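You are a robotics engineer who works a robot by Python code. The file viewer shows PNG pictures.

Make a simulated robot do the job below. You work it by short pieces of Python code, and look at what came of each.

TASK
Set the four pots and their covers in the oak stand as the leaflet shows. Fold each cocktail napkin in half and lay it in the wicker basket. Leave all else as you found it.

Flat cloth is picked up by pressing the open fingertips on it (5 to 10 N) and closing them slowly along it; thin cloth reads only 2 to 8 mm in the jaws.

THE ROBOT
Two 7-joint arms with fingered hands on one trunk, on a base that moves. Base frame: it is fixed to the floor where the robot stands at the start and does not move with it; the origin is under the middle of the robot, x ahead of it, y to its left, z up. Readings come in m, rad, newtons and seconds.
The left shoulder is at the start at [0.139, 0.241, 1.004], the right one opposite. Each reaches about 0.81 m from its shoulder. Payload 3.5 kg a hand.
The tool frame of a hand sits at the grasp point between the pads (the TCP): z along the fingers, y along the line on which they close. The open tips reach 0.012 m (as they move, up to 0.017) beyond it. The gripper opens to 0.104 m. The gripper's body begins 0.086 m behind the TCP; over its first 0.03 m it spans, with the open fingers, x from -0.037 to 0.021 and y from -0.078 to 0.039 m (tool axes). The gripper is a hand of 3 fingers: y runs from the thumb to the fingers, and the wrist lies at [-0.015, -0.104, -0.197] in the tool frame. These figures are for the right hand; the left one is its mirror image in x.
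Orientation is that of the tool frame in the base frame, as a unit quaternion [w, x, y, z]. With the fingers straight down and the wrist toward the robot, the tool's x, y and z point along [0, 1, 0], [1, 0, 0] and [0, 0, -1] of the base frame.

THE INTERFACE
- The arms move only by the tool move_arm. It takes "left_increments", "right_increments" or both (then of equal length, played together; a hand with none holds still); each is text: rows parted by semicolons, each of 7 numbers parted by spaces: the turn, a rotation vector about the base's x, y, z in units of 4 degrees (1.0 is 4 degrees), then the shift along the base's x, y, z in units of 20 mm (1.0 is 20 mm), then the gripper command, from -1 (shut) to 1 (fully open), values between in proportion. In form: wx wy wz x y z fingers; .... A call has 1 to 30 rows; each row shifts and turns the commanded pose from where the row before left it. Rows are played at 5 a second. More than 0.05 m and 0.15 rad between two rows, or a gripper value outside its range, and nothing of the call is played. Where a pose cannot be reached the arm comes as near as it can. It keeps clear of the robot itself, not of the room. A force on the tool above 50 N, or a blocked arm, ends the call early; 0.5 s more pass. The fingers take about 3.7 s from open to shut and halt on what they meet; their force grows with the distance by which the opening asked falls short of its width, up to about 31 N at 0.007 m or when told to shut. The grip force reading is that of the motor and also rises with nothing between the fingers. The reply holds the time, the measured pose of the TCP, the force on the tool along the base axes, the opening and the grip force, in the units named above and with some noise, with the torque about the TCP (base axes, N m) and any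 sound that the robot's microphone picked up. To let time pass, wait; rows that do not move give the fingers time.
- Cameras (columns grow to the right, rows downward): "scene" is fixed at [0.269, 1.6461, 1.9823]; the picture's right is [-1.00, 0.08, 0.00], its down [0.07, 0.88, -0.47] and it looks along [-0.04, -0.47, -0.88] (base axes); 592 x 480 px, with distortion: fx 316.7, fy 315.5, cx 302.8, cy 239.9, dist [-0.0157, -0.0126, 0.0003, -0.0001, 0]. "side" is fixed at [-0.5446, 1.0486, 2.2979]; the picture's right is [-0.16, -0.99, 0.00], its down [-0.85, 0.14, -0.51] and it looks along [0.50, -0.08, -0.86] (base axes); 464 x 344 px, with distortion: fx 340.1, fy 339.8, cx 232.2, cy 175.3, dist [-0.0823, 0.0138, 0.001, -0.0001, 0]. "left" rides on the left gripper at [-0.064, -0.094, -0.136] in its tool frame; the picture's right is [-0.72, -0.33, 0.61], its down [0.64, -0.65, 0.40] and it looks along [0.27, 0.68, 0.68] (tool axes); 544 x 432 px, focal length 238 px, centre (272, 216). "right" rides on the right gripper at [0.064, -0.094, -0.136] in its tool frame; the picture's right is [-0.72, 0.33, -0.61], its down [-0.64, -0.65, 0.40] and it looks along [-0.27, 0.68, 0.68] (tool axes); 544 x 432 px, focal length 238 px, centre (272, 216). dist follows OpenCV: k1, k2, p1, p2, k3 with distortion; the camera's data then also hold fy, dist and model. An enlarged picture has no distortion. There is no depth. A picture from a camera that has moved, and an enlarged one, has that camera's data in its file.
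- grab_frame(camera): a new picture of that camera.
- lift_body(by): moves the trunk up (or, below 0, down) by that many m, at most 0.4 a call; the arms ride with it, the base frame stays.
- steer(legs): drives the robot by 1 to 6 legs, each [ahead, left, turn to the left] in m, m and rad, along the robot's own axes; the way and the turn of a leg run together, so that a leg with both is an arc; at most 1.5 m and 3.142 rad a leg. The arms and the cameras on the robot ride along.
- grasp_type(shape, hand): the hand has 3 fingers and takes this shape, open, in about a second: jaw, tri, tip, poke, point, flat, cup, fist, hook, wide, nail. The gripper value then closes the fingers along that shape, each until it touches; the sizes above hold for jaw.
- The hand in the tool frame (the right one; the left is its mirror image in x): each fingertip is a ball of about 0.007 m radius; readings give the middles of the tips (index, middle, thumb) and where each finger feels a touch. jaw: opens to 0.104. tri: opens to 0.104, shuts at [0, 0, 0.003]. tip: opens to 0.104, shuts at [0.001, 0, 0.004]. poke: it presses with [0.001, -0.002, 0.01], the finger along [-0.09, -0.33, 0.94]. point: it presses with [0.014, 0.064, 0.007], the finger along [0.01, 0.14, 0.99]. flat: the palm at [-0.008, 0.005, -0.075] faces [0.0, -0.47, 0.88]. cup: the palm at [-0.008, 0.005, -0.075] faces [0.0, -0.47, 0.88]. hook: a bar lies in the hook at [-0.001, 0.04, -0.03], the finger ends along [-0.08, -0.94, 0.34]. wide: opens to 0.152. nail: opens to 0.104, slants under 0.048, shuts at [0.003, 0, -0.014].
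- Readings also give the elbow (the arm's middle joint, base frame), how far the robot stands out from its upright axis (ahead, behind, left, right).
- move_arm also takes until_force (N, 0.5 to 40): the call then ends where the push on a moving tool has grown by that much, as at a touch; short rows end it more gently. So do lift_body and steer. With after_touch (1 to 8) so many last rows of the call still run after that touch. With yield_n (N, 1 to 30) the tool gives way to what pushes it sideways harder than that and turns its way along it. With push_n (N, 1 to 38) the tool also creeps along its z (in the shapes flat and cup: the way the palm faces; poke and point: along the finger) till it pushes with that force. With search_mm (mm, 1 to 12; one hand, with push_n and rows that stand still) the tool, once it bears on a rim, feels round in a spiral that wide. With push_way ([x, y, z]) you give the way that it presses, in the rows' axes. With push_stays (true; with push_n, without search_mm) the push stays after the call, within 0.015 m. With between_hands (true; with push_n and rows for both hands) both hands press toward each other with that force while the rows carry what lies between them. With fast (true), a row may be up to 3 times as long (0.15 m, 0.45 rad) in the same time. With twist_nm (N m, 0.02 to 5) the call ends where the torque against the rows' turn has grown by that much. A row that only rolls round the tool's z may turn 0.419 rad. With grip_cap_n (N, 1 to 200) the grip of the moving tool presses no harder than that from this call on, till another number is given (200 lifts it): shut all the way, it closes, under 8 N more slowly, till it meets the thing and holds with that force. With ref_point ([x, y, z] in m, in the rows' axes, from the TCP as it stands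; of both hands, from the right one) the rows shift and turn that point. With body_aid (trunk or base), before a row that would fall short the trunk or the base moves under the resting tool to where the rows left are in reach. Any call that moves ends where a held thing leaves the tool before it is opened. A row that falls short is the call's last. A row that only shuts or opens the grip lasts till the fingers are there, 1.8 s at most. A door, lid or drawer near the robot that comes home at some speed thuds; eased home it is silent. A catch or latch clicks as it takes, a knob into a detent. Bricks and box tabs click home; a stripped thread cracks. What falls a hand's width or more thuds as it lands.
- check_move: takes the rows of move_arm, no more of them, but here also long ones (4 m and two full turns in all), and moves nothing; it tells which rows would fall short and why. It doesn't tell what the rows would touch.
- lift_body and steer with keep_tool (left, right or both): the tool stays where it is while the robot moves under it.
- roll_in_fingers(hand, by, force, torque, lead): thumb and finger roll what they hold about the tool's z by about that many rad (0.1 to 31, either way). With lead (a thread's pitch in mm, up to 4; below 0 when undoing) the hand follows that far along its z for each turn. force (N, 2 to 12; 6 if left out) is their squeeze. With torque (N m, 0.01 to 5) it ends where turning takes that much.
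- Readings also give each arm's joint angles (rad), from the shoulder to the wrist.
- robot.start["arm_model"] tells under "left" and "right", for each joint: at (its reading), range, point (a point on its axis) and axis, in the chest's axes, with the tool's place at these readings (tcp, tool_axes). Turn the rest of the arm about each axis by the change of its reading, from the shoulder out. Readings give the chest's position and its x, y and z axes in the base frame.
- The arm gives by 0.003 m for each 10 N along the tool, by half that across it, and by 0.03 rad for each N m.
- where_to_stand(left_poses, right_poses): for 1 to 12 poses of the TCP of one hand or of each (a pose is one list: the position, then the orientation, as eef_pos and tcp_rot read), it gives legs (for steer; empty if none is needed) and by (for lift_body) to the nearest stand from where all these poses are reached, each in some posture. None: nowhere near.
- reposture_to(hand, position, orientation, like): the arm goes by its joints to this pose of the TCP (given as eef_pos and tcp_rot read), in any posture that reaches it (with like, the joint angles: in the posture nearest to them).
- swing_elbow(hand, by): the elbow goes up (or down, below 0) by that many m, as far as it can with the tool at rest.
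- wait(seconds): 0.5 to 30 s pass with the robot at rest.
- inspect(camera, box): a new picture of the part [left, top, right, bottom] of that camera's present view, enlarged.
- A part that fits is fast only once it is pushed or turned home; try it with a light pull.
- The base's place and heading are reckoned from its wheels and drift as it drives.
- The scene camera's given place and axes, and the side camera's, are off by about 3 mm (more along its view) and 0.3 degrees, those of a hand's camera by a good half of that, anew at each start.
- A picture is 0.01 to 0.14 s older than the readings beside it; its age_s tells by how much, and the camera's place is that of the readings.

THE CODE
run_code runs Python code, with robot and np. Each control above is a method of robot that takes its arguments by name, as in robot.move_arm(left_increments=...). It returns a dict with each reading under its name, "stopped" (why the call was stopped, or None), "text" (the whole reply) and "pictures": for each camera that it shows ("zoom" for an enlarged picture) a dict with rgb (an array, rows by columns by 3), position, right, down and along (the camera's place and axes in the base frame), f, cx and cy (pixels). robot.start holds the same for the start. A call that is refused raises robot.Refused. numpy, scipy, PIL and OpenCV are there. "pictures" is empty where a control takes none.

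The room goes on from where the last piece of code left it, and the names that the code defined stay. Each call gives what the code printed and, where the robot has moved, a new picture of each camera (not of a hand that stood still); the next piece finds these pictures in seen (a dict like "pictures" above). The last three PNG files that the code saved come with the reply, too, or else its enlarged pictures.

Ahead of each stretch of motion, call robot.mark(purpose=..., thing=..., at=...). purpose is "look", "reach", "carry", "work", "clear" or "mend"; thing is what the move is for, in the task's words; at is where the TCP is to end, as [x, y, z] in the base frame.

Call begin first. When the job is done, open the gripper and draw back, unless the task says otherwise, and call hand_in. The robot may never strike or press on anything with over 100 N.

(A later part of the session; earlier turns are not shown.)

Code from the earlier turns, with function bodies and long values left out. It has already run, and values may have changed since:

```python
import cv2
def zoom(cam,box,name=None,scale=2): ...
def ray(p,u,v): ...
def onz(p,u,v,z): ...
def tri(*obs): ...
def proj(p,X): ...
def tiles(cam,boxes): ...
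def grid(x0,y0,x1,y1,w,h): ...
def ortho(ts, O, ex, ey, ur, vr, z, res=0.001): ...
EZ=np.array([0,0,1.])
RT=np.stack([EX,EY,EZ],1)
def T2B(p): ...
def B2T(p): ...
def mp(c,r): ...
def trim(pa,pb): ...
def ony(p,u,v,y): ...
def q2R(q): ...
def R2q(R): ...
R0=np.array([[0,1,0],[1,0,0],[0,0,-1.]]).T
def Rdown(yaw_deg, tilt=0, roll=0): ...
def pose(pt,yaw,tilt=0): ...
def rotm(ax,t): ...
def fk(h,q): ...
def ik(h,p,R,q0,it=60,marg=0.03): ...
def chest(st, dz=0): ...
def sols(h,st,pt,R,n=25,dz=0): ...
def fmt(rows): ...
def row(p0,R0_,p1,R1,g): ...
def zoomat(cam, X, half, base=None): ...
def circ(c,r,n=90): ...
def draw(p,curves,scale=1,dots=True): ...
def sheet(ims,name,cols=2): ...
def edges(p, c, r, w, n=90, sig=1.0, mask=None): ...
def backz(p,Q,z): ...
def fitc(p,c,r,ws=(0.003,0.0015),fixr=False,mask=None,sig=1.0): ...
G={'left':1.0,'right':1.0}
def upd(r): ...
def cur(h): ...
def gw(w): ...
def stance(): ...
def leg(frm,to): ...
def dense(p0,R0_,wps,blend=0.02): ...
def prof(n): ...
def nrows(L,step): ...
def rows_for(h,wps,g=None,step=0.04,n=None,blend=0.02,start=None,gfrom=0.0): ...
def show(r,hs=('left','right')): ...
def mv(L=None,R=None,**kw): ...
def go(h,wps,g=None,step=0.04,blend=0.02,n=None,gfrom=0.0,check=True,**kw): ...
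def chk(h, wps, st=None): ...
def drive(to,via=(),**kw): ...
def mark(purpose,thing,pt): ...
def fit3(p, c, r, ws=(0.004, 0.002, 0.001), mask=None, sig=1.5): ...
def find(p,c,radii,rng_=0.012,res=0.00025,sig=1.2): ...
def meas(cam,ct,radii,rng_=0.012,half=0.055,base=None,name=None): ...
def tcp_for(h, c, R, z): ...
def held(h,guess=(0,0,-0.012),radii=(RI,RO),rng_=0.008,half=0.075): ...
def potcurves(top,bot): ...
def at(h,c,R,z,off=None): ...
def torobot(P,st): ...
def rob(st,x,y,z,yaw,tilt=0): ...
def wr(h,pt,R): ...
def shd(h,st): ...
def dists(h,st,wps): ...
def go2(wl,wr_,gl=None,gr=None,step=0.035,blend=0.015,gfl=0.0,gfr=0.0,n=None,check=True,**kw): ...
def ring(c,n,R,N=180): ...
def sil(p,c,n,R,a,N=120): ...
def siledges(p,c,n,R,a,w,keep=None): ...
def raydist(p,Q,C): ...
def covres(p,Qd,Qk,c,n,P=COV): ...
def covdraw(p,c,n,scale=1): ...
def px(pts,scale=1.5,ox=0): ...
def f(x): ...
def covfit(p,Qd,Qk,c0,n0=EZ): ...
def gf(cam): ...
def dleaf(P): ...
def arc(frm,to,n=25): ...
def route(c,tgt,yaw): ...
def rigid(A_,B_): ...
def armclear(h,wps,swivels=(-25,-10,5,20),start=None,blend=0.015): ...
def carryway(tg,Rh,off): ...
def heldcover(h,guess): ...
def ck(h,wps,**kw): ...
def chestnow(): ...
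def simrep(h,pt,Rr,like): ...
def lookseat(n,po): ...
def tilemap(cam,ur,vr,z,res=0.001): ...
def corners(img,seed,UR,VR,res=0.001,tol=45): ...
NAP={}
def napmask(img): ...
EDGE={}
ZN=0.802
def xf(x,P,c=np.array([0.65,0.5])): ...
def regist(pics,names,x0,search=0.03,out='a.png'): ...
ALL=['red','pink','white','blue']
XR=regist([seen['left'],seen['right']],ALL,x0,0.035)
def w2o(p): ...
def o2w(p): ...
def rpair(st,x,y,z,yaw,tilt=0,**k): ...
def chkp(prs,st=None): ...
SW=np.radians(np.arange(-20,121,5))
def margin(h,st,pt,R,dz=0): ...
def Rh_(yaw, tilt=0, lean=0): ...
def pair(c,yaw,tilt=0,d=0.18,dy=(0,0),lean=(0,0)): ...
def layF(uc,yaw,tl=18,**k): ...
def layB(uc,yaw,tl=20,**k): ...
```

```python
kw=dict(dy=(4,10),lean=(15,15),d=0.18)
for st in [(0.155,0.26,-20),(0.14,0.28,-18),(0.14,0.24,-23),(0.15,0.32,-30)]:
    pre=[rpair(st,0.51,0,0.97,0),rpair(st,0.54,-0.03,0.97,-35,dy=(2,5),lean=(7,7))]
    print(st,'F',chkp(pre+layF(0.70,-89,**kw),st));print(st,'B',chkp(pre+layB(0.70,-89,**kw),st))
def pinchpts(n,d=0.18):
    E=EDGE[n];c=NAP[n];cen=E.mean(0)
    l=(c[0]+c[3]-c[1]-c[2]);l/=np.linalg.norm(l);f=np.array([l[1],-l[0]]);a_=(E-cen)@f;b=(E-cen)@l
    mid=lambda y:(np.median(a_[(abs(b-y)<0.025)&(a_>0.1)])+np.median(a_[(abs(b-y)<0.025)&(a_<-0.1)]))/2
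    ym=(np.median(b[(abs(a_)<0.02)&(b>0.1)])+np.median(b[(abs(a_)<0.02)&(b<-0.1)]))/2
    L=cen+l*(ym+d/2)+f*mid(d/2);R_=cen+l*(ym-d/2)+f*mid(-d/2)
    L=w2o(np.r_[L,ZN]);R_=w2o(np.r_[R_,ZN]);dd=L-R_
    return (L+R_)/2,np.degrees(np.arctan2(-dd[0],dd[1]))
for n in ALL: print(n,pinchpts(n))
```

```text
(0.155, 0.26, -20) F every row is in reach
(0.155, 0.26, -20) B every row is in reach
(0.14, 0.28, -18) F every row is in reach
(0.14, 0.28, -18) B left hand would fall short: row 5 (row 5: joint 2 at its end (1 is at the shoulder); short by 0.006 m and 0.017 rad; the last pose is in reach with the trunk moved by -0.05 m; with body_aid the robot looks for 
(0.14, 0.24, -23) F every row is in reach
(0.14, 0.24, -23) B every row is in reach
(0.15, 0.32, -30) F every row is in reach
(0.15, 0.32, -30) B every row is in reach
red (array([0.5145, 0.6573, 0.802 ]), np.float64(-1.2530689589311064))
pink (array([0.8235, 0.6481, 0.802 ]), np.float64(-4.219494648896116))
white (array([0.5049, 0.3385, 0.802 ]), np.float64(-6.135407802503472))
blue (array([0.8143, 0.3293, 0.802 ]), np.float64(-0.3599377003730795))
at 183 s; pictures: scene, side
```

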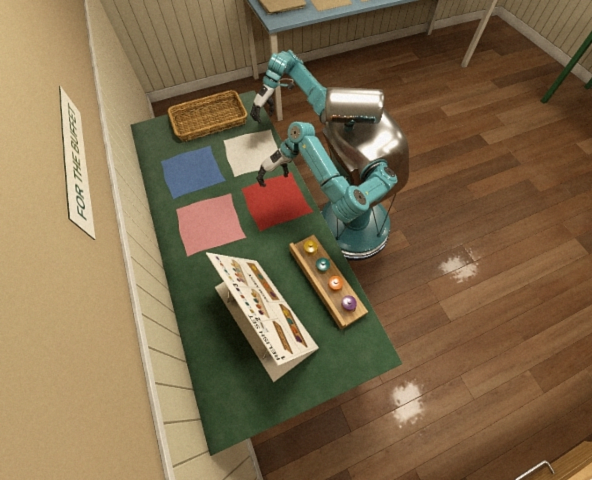

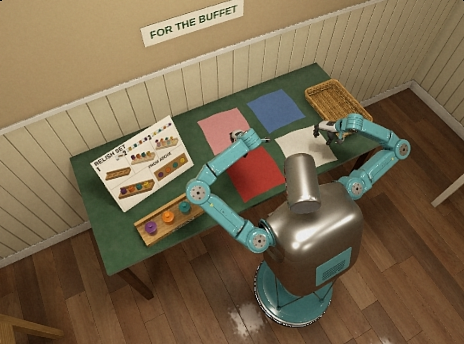

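```python
def toB(pr): return [(T2B(p),R) for p,R in pr]
def gopair(prs,g=None,gfrom=0.0,**kw):
    return go2([(T2B(x[0][0]),x[0][1]) for x in prs],[(T2B(x[1][0]),x[1][1]) for x in prs],gl=g,gr=g,gfl=gfrom,gfr=gfrom,**kw)
cen,yw=pinchpts('red');OPEN=0.075
mark('reach','red napkin',[cen[0],cen[1],0.812])
r=gopair([pair([cen[0],cen[1],0.90],yw,0.8,d=0.20),pair([cen[0],cen[1],0.835],yw,0.8)],g=gw(OPEN),step=0.035)
pl,pr_=gf('left'),gf('right')
XR=regist([pl,pr_],ALL,XR,0.008)
for k in(pl,pr_): regist([k],ALL,XR,0.008,None)
print(pinchpts('red'),r['left_fingertips'],r['right_fingertips'])
```

```text
t=185.5 stopped: None
  left T [0.5159 0.7468 0.8359] yaw -1.1 z [ 0.018  0.003 -1.   ] F [0.8, 0.7, 0.4] w 0.0748 g 0.0 elb [0.41 1.04 1.05] q [ 2.12  0.64 -1.66  2.31  1.05 -1.55  1.68]
  right T [0.5122 0.5678 0.8348] yaw -1.2 z [ 0.016 -0.001 -1.   ] F [-0.6, -0.1, -0.2] w 0.0748 g 0.1 elb [0.41 0.28 1.08] q [ 2.22  0.52 -1.76  2.27  1.1  -1.51  1.81]
  > left joints allow a turn about the tool's z of: [4.189, -1.571]
  > right joints allow a turn about the tool's z of: [2.094, -4.363]
  > stops so far: 1
reg [-0.0593  0.0025] rot -1.50 n 136 med res 0.0008
reg [-0.0569  0.0012] rot -1.71 n 28 med res 0.0004
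reg [-0.0606  0.003 ] rot -1.56 n 98 med res 0.0006
(array([0.5142, 0.6586, 0.802 ]), np.float64(-0.9816254587925839)) [[-0.006, 0.045, 0.0044], [0.0108, 0.0447, 0.0044], [0.0, -0.0446, 0.0033]] [[0.0063, 0.0448, 0.0047], [-0.0112, 0.0439, 0.0041], [-0.0004, -0.0448, 0.0024]]
at 185 s; pictures: scene, right, left, side, a.png
```

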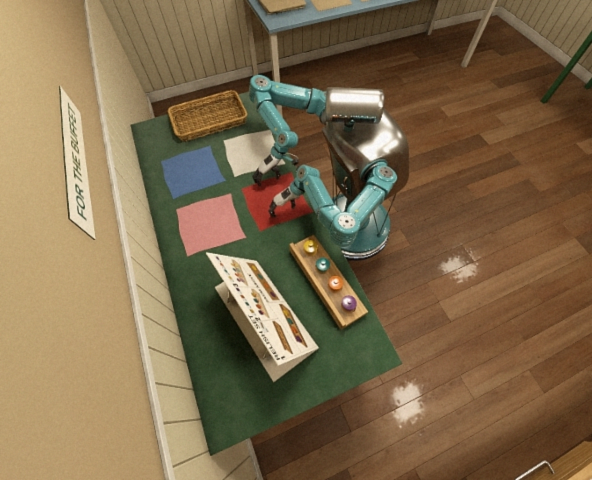

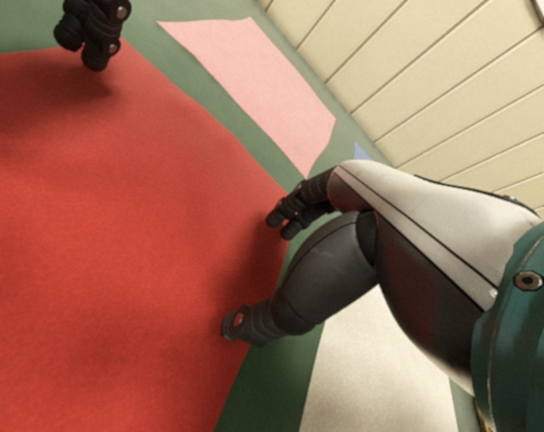

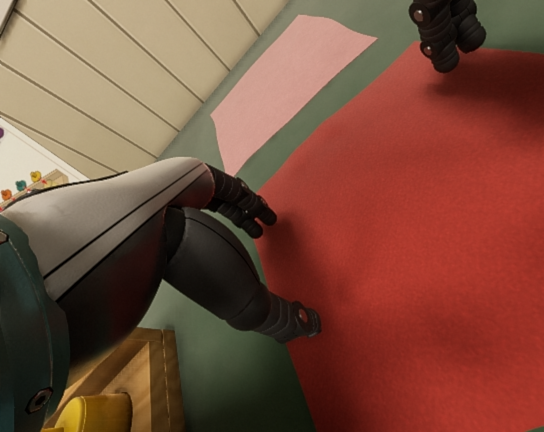

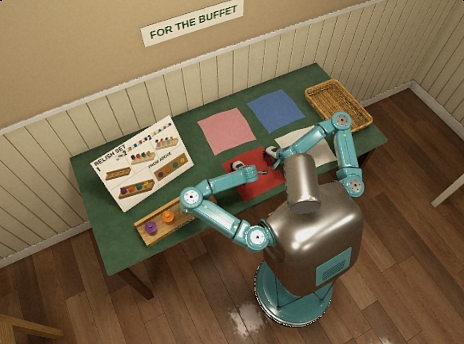

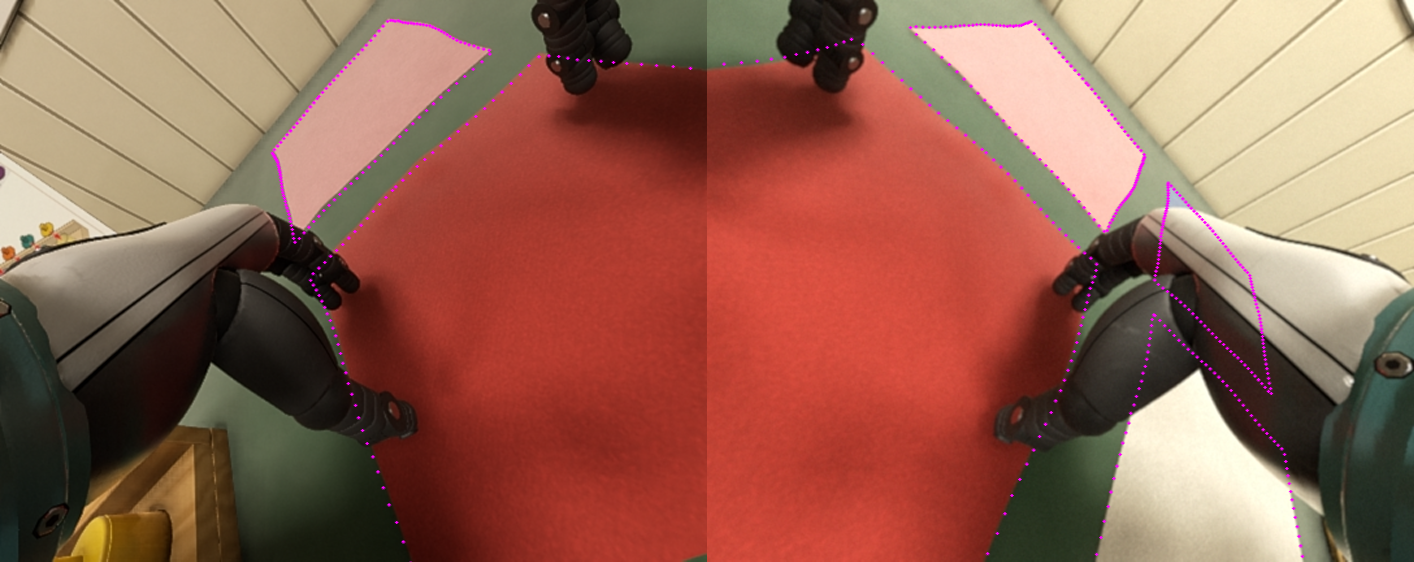

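```python
cen=np.array([0.5158,0.6578,ZN]);yw=-1.1
r=gopair([pair([cen[0],cen[1],0.808],yw,0.8)],step=0.006,until_force=3)
print(r['left_ft_torque'],r['right_ft_torque'])
```

```text
t=187.4 stopped: stopped in row 7 (right hand): the force on the tool changed by as much as was asked; the commanded pose now lies on the row's line, as far along as the tool got
  left T [0.5176 0.7476 0.8121] yaw -1.1 z [ 0.013 -0.005 -1.   ] F [-0.1, 0.2, 1.3] w 0.0751 g 0.1 elb [0.41 1.04 1.03] q [ 2.06  0.64 -1.7   2.31  0.97 -1.52  1.7 ]
  right T [0.5137 0.5676 0.8126] yaw -1.2 z [ 0.016 -0.001 -1.   ] F [-0.3, -0.4, 0.5] w 0.0748 g 0.0 elb [0.42 0.28 1.06] q [ 2.16  0.52 -1.79  2.27  1.02 -1.5   1.83]
  > left joints allow a turn about the tool's z of: [4.363, -2.094]
  > right joints allow a turn about the tool's z of: [2.094, -4.363]
  > stops so far: 1
  > stopped in row 7 (right hand): the force on the tool changed by as much as was asked; the commanded pose now lies on the row's line, as far along as the tool got
[-0.04, 0.1, -0.01] [0.04, -0.05, 0.0]
at 187 s; pictures: scene, right, left, side
```

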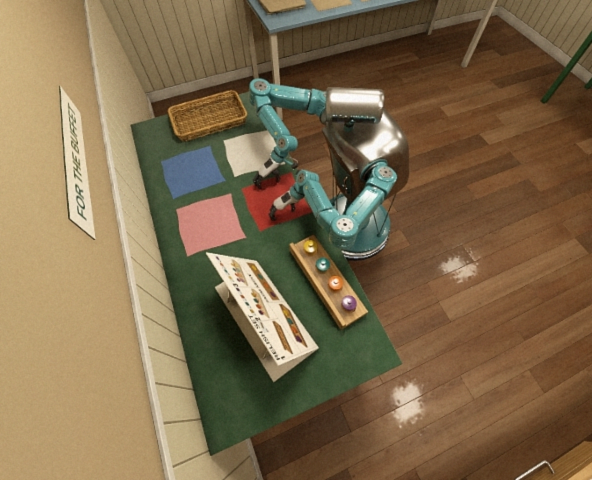

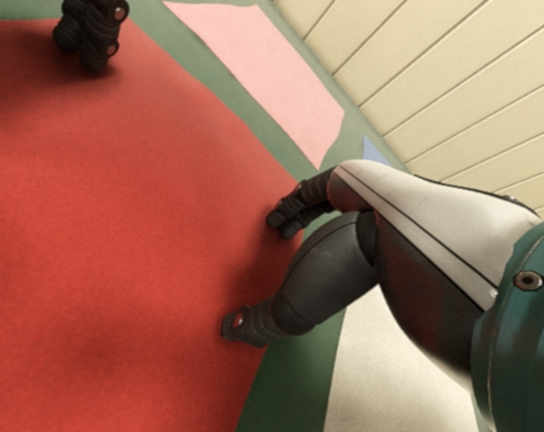

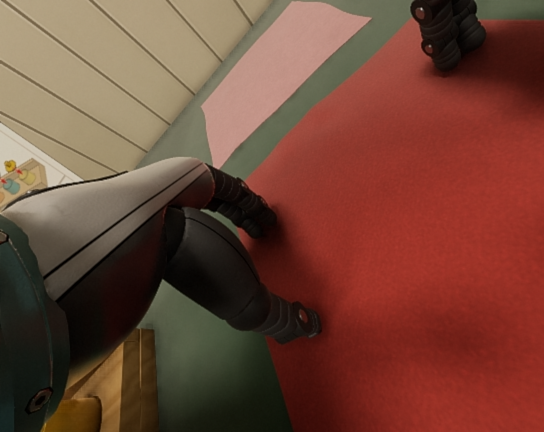

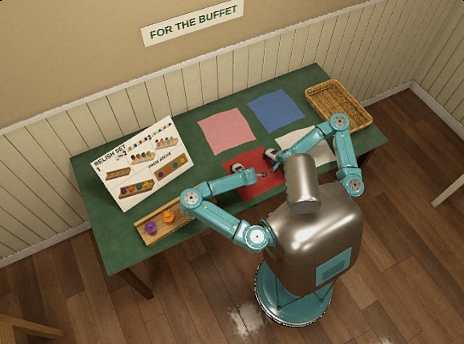

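```python
def pinch(w0=OPEN,F=7):
    rows=[[0,0,0,0,0,0,gw(w0)]]*4+[[0,0,0,0,0,0,gw(w)] for w in np.arange(w0-0.005,0.0139,-0.005)]+[[0,0,0,0,0,0,-1]]*3
    r=mv(L=rows,R=rows,push_n=F,grip_cap_n=200);print(r['left_fingertips'],r['right_fingertips']);return r
mark('work','red napkin',[cen[0],cen[1],0.812])
r=pinch()
c=T2B([0.57,0.656,0.82]);sheet([zoomat('scene',c,0.17)['rgb'],zoomat('side',c,0.17)['rgb']],'a.png',2)
```

```text
t=189.4 stopped: stopped in row 6 (left hand): the held thing left the tool; the commanded pose is now the measured one
  left T [0.5187 0.7473 0.8119] yaw -1.1 z [ 0.013 -0.005 -1.   ] F [0.5, 0.0, 1.3] w 0.0653 g 0.1 elb [0.41 1.04 1.03] q [ 2.06  0.64 -1.7   2.3   0.97 -1.52  1.69]
  right T [0.5131 0.5686 0.8127] yaw -1.1 z [ 0.01   0.002 -1.   ] F [-0.5, -0.1, 0.8] w 0.0656 g 0.1 elb [0.42 0.28 1.06] q [ 2.16  0.52 -1.79  2.26  1.03 -1.5   1.82]
  > left joints allow a turn about the tool's z of: [4.189, -2.094]
  > right joints allow a turn about the tool's z of: [2.094, -4.363]
  > stops so far: 1
  > stopped in row 6 (left hand): the held thing left the tool; the commanded pose is now the measured one
[[-0.0061, 0.0419, 0.0032], [0.0105, 0.0386, 0.0053], [-0.0004, -0.0435, 0.0032]] [[0.0065, 0.0406, 0.0035], [-0.0106, 0.0401, 0.0038], [-0.0005, -0.0423, 0.0033]]
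at 190 s; pictures: scene, right, left, side, a.png
```

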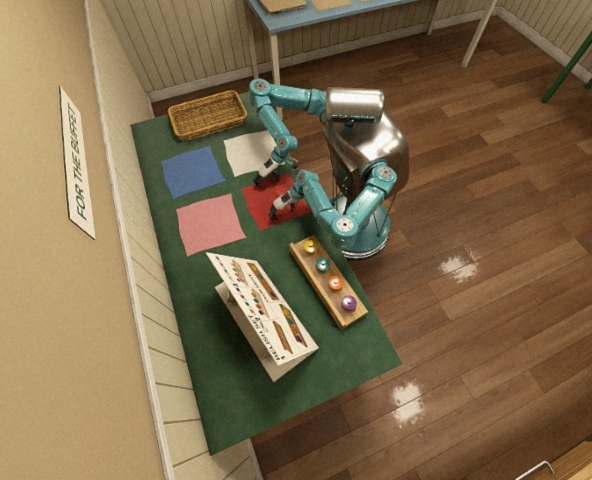

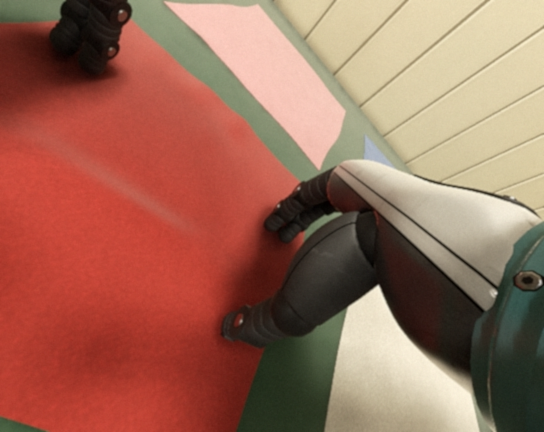

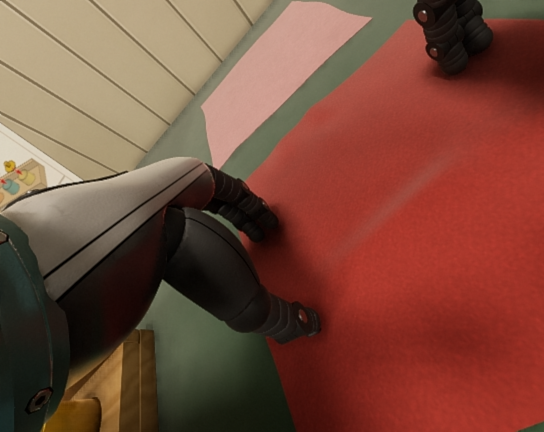

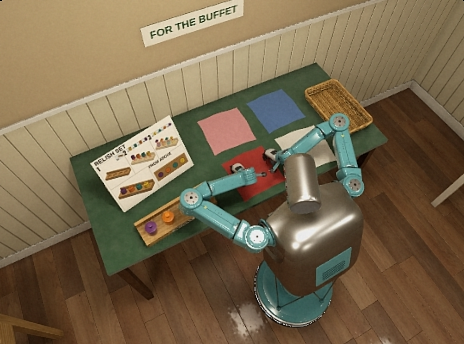

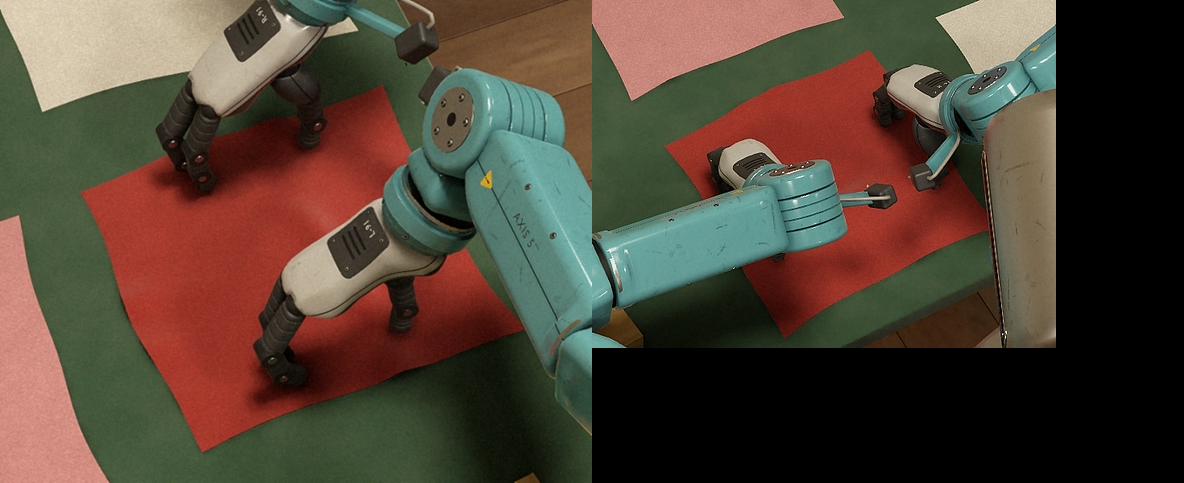

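```python
def pinch(F=7,w0=None):
    w0=G['left'] if w0 is None else gw(w0)
    rows=[[0,0,0,0,0,0,w0]]*3+[[0,0,0,0,0,0,-1]]*6
    r=mv(L=rows,R=rows,push_n=F,grip_cap_n=200);print(r['left_fingertips'],r['right_fingertips']);return r
r=pinch(w0=0.065)
c=T2B([0.57,0.656,0.82]);sheet([zoomat('scene',c,0.17)['rgb'],zoomat('side',c,0.17)['rgb']],'a.png',2)
```

```text
t=196.7 stopped: None
  left T [0.519  0.747  0.8121] yaw -1.1 z [ 0.016 -0.006 -1.   ] F [1.9, 0.6, 8.2] w 0.067 g 0.1 elb [0.41 1.04 1.03] q [ 2.05  0.64 -1.69  2.3   0.96 -1.53  1.69]
  right T [0.513  0.5678 0.8119] yaw -1.2 z [ 0.014 -0.002 -1.   ] F [-1.0, -2.9, 7.3] w 0.0 g 31.0 elb [0.42 0.28 1.06] q [ 2.15  0.52 -1.79  2.26  1.02 -1.51  1.82]
  > left_touch: [-, -, [-0.0038, -0.0468, 0.0114]]
  > left joints allow a turn about the tool's z of: [4.363, -2.094]
  > right joints allow a turn about the tool's z of: [2.094, -4.363]
  > stops so far: 1
[[-0.0061, 0.0397, 0.0042], [0.0105, 0.0386, 0.0053], [0.0008, -0.0425, 0.0031]] [[0.0048, -0.0059, 0.0015], [-0.0083, 0.0017, 0.0027], [-0.003, -0.0032, -0.001]]
at 197 s; pictures: scene, right, side, a.png
```

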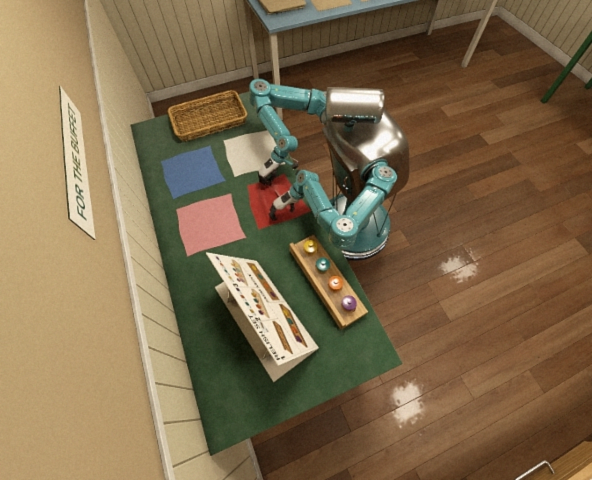

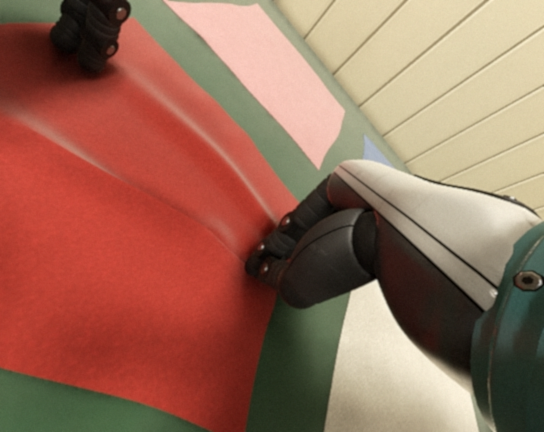

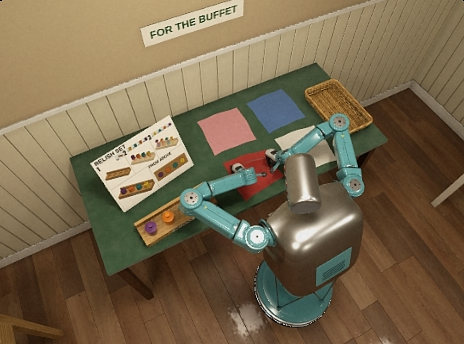

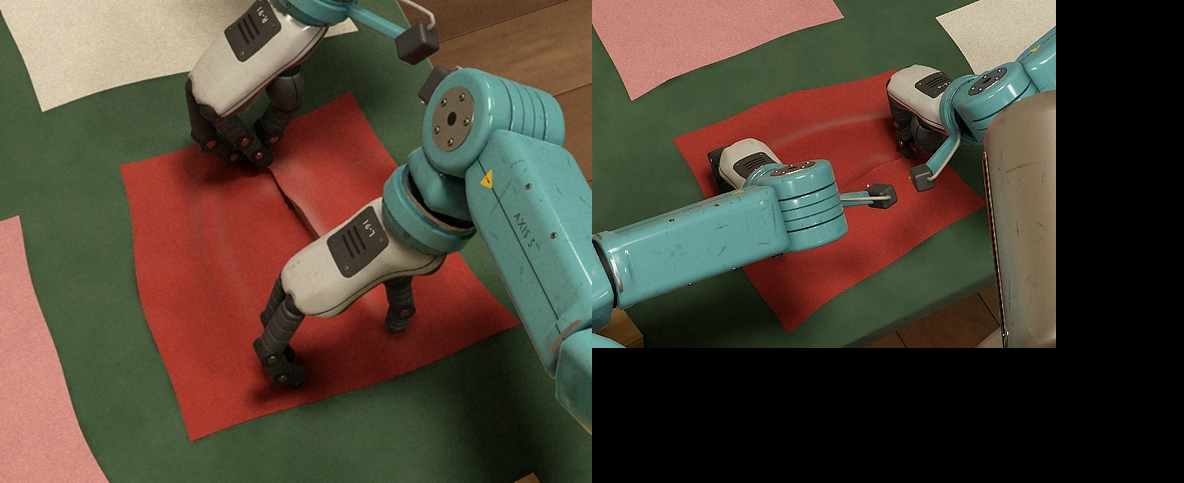

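```python
print(r['text'])
p,R=cur('right')
z1=zoomat('left',p,0.06,gf('left'));z2=zoomat('right',p,0.06,gf('right'));c=T2B(o2w(B2T(p)))
sheet([z1['rgb'],z2['rgb'],zoomat('scene',c,0.07)['rgb'],zoomat('side',c,0.07)['rgb']],'a.png',2)
```

```text
clock: 196.7
left_eef_pos: [0.2506, 0.8744, 0.8121]
left_tcp_rot: [0.007, 0.59, 0.807, 0.005]
left_wrist_force: [1.9, 0.6, 8.2]
left_mean force: [0.6, 0.81, 6.93]
left_ft_torque: [-0.09, 0.38, -0.01]
left_gripper_width: 0.067
left_grasp_force: 0.1
left_shape: jaw
left_fingertips: [[-0.0061, 0.0397, 0.0042], [0.0105, 0.0386, 0.0053], [0.0008, -0.0425, 0.0031]]
left_touch: [-, -, [-0.0038, -0.0468, 0.0114]]
left_joint angles: [2.049, 0.641, -1.691, 2.302, 0.965, -1.527, 1.689]
left_elbow: [0.049, 1.119, 1.033]
right_eef_pos: [0.3027, 0.7028, 0.8119]
right_tcp_rot: [0.005, 0.591, 0.807, 0.005]
right_wrist_force: [-1.0, -2.9, 7.3]
right_mean force: [0.03, -1.3, 6.91]
right_ft_torque: [-0.06, -0.13, -0.02]
right_gripper_width: 0.0
right_grasp_force: 31.0
right_shape: jaw
right_fingertips: [[0.0048, -0.0059, 0.0015], [-0.0083, 0.0017, 0.0027], [-0.003, -0.0032, -0.001]]
right_joint angles: [2.155, 0.515, -1.789, 2.265, 1.023, -1.506, 1.824]
right_elbow: [0.304, 0.4, 1.062]
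left joints allow a turn about the tool's z of: [4.363, -2.094]
right joints allow a turn about the tool's z of: [2.094, -4.363]
trunk travel left (down, up): [-0.103, 0.652]
robot x, y, heading: [-0.2027, 0.62, 0.321]
stands out: [0.58, 0.24, 0.46, 0.43]
chest position: [-0.0865, 0.654, 1.0087]
chest axes: [[0.8933, 0.2991, -0.3354], [-0.3174, 0.9483, 0.0002], [0.3182, 0.1063, 0.9421]]
stops so far: 1
at 197 s; pictures: a.png
```

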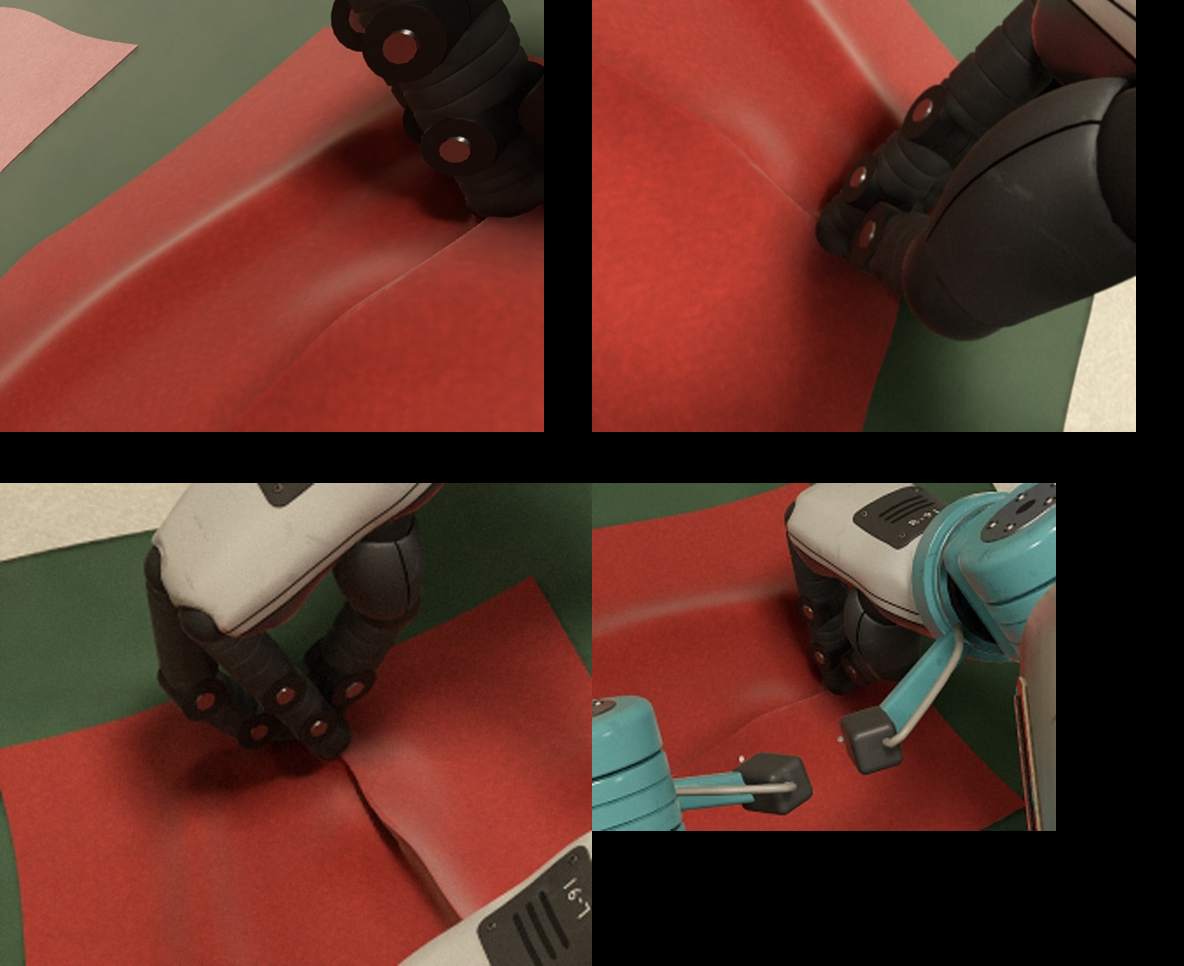

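```python
rows=[[0,0,0,0,0,0,gw(0.072)]]*2+[[0,0,0,0,0,0,-1]]*4
r=mv(L=rows,push_n=7,grip_cap_n=200);print(r['left_fingertips'],r['right_fingertips'],r['right_wrist_force'])
c=T2B([0.57,0.656,0.82]);sheet([zoomat('scene',c,0.17)['rgb'],zoomat('side',c,0.17)['rgb']],'a.png',2)
```

```text
t=201.9 stopped: None
  left T [0.5174 0.7473 0.8126] yaw -1.2 z [ 0.013 -0.005 -1.   ] F [-2.0, 0.1, 7.5] w 0.0 g 31.1 elb [0.41 1.04 1.03] q [ 2.05  0.64 -1.69  2.31  0.97 -1.53  1.69]
  > left joints allow a turn about the tool's z of: [4.189, -2.094]
  > stops so far: 1
[[-0.0059, -0.0002, 0.0032], [0.0101, -0.0011, 0.0038], [0.0006, -0.0135, 0.0035]] [[0.0048, -0.0059, 0.0015], [-0.0079, 0.0026, 0.0033], [-0.003, -0.0032, -0.001]] [-0.7, -2.7, 7.5]
at 202 s; pictures: scene, left, side, a.png
```

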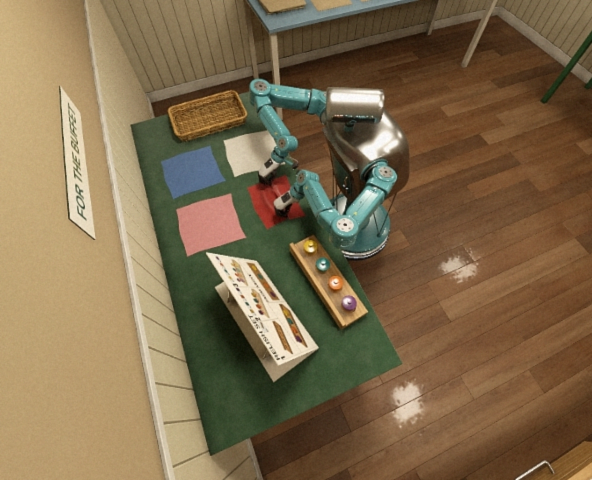

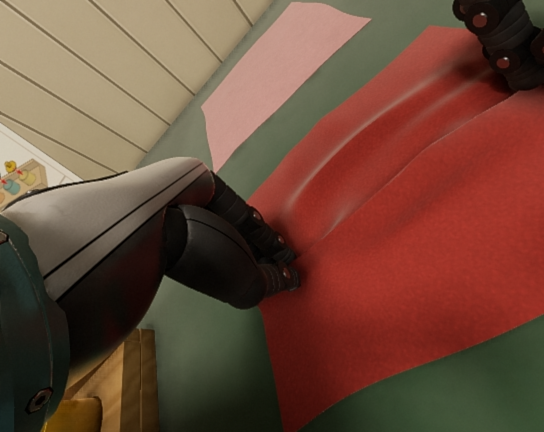

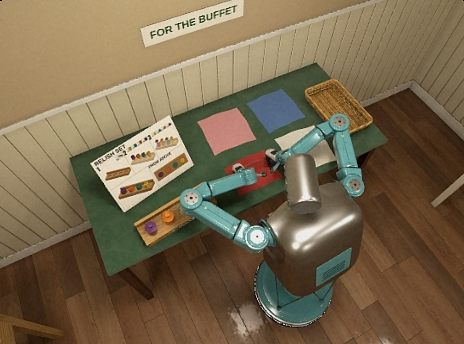

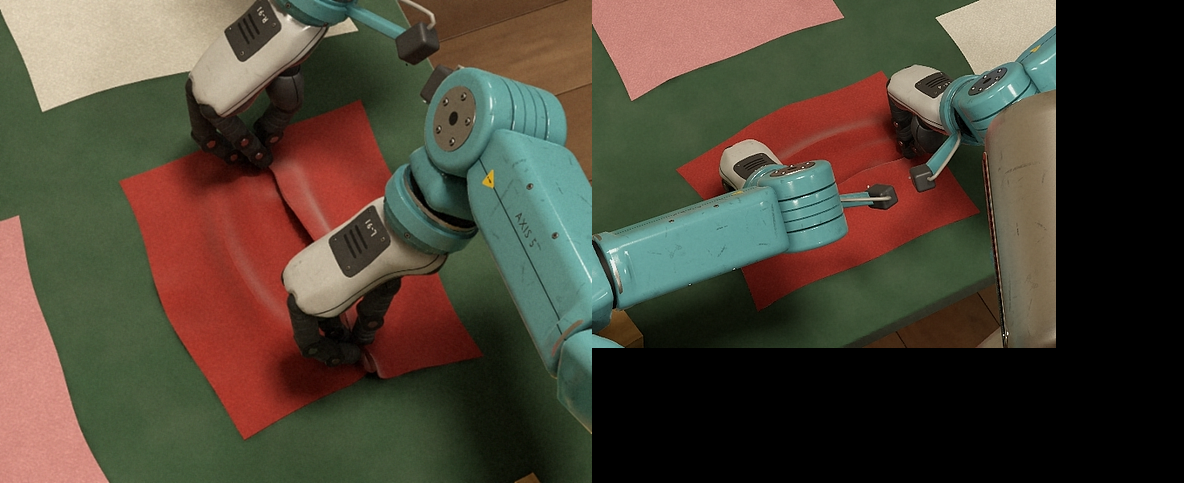

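```python
def pstate():
    pl,pr=B2T(cur('left')[0]),B2T(cur('right')[0]);d=pl-pr
    return (pl+pr)/2,np.degrees(np.arctan2(-d[0],d[1])),np.linalg.norm(d)
c0,y0,d0=pstate();print(c0,y0,d0)
mark('work','red napkin',[c0[0],c0[1],0.96])
r=gopair([pair([c0[0],c0[1],0.96],y0,0,d=d0)],step=0.018)
print(r['left_fingertips'],r['right_fingertips'])
c=T2B([0.57,0.656,0.90]);sheet([zoomat('scene',c,0.17)['rgb'],zoomat('side',c,0.17)['rgb']],'a.png',2)
```

```text
[0.5151 0.6576 0.8123] -1.46501113815145 0.17955659275002958
t=202.9 stopped: stopped in row 4 (right hand): the held thing left the tool; the commanded pose is now the measured one
  left T [0.5183 0.7468 0.8493] yaw -1.1 z [ 0.016 -0.006 -1.   ] F [0.0, -0.2, 0.3] w 0.0 g 31.0 elb [0.4  1.04 1.05] q [ 2.11  0.65 -1.61  2.29  1.08 -1.57  1.64]
  right T [0.5122 0.5686 0.849 ] yaw -1.1 z [ 0.004  0.005 -1.   ] F [-0.3, 0.0, -0.4] w 0.0 g 31.3 elb [0.41 0.28 1.08] q [ 2.22  0.53 -1.7   2.25  1.14 -1.53  1.77]
  > left joints allow a turn about the tool's z of: [4.189, -2.094]
  > right joints allow a turn about the tool's z of: [2.094, -4.189]
  > stops so far: 1
  > stopped in row 4 (right hand): the held thing left the tool; the commanded pose is now the measured one
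[[-0.0059, -0.0002, 0.0032], [0.0101, -0.0024, 0.0034], [0.0006, -0.0135, 0.0035]] [[0.0054, -0.0054, 0.0015], [-0.0067, 0.0041, 0.004], [-0.0026, -0.0022, -0.0011]]
at 203 s; pictures: scene, right, left, side, a.png
```

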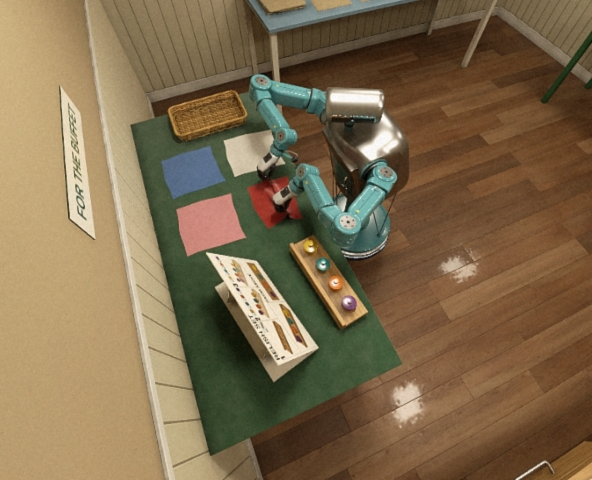

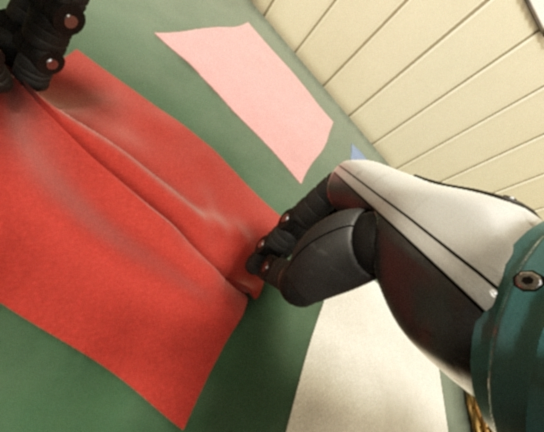

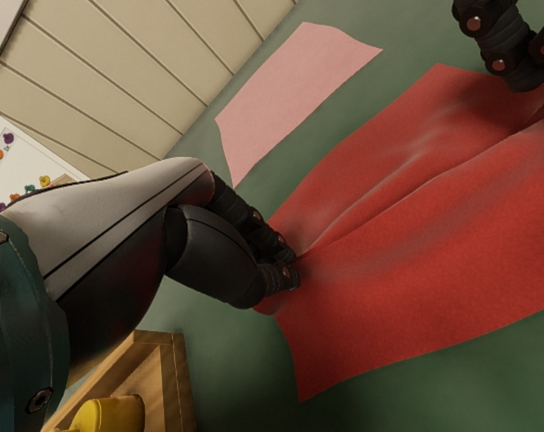

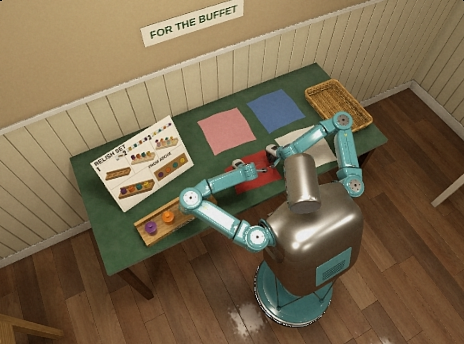

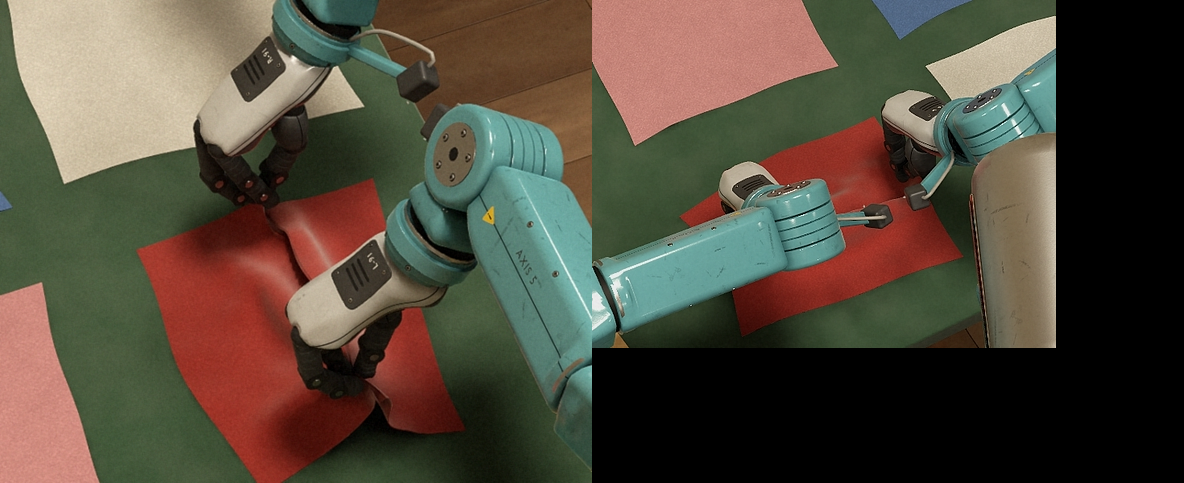

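```python
pl=cur('left')[0];pr=cur('right')[0]
L_,R_=gf('left'),gf('right')
cl=T2B(o2w(B2T(pl)));cr=T2B(o2w(B2T(pr)))
sheet([zoomat('left',pl,0.05,L_)['rgb'],zoomat('right',pl-[0,0,0.02],0.05,R_)['rgb'],zoomat('scene',cl-[0,0,0.02],0.06)['rgb'],zoomat('scene',cr-[0,0,0.04],0.06)['rgb']],'a.png',2)
sheet([zoomat('left',pr-[0,0,0.04],0.06,L_)['rgb'],zoomat('right',pr-[0,0,0.04],0.08,R_)['rgb']],'b.png',2)
```

```text
at 203 s; pictures: a.png, b.png
```

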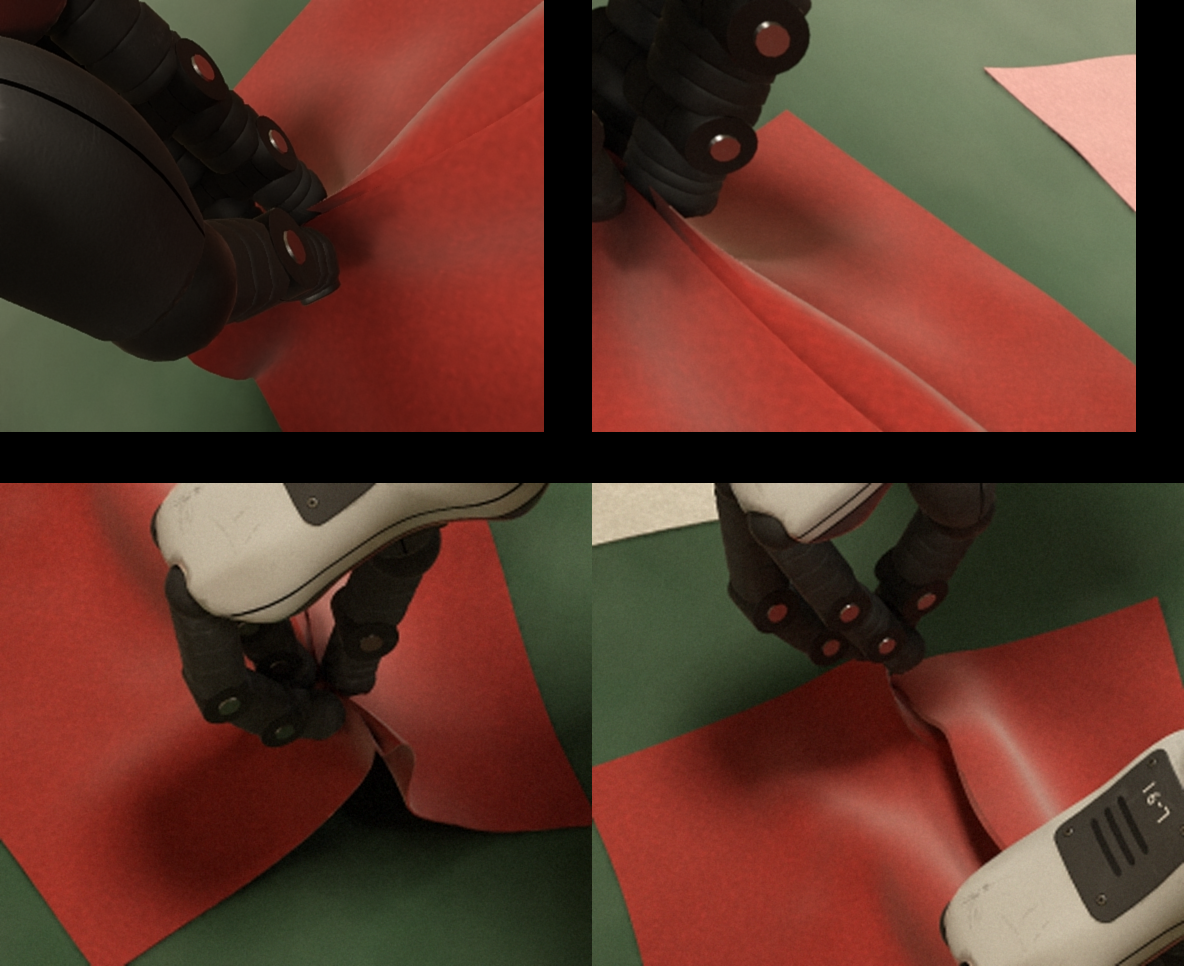

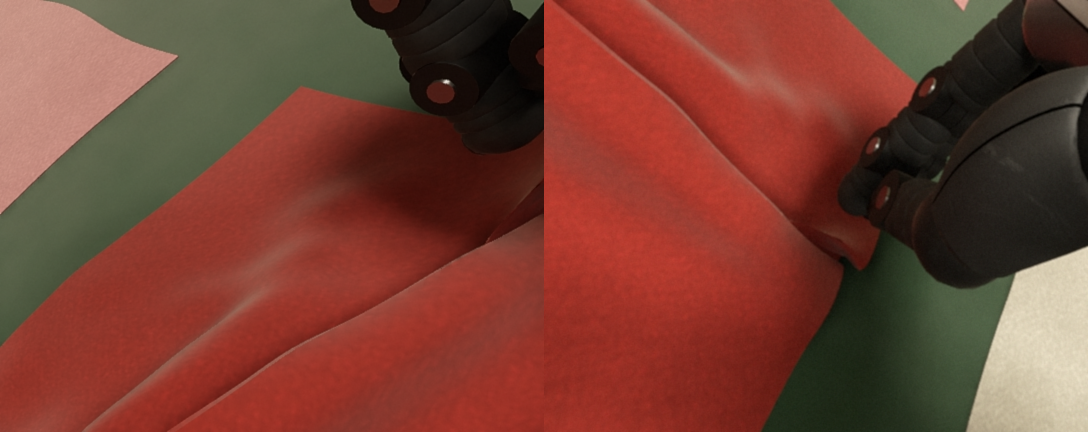

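```python
def omap(pics,ur,vr,z,res=0.0005,marks=(),world=False):
    # top-down map in the present (odometry) table frame; world=True for the fixed cameras
    us=np.arange(ur[1],ur[0],-res);vs=np.arange(vr[1],vr[0],-res);U,V=np.meshgrid(us,vs,indexing='ij');P=np.stack([U,V],-1).reshape(-1,2)
    if world:
        c=np.array([0.65,0.5]);P=(P-c-XR[:2])@rotm(EZ,-XR[2])[:2,:2].T+c
    P=np.c_[P,np.full(len(P),z)]@RT.T;out=np.zeros(U.shape+(3,),np.uint8);best=np.full(U.shape,-1.)
    for p in pics:
        q=proj(p,P).reshape(U.shape+(2,)).astype(np.float32);h,w=p['rgb'].shape[:2]
        m_=np.minimum(np.minimum(q[...,0],w-1-q[...,0]),np.minimum(q[...,1],h-1-q[...,1]));m_[((P-p['position'])@p['along']).reshape(U.shape)<=0.01]=-5
        im=cv2.remap(np.ascontiguousarray(p['rgb']),q[...,0],q[...,1],cv2.INTER_LINEAR);s_=(m_>best)&(m_>0);out[s_]=im[s_];best[s_]=m_[s_]
    for u in np.arange(np.ceil(ur[0]*20)/20,ur[1],0.05):
        y=int((ur[1]-u)/res);cv2.line(out,(0,y),(10,y),(255,255,255),1);cv2.putText(out,'%.2f'%u,(12,y+4),0,0.38,(255,255,255),1)
    for v in np.arange(np.ceil(vr[0]*20)/20,vr[1],0.05):
        x=int((vr[1]-v)/res);cv2.line(out,(x,0),(x,10),(255,255,255),1);cv2.putText(out,'%.2f'%v,(x-14,22),0,0.38,(255,255,255),1)
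    for mk_ in marks: cv2.drawMarker(out,(int((vr[1]-mk_[1])/res),int((ur[1]-mk_[0])/res)),(0,255,255),cv2.MARKER_CROSS,10,1)
    return out
ur,vr=(0.37,0.67),(0.50,0.82);mks=[B2T(pl),B2T(pr)]
sheet([omap([L_],ur,vr,0.804,marks=mks),omap([R_],ur,vr,0.804,marks=mks),omap([zoomat('scene',T2B([0.57,0.656,0.8]),0.19)],ur,vr,0.804,marks=mks,world=True),omap([zoomat('side',T2B([0.57,0.656,0.8]),0.19)],ur,vr,0.804,marks=mks,world=True)],'a.png',2)
```

```text
at 203 s; pictures: a.png
```

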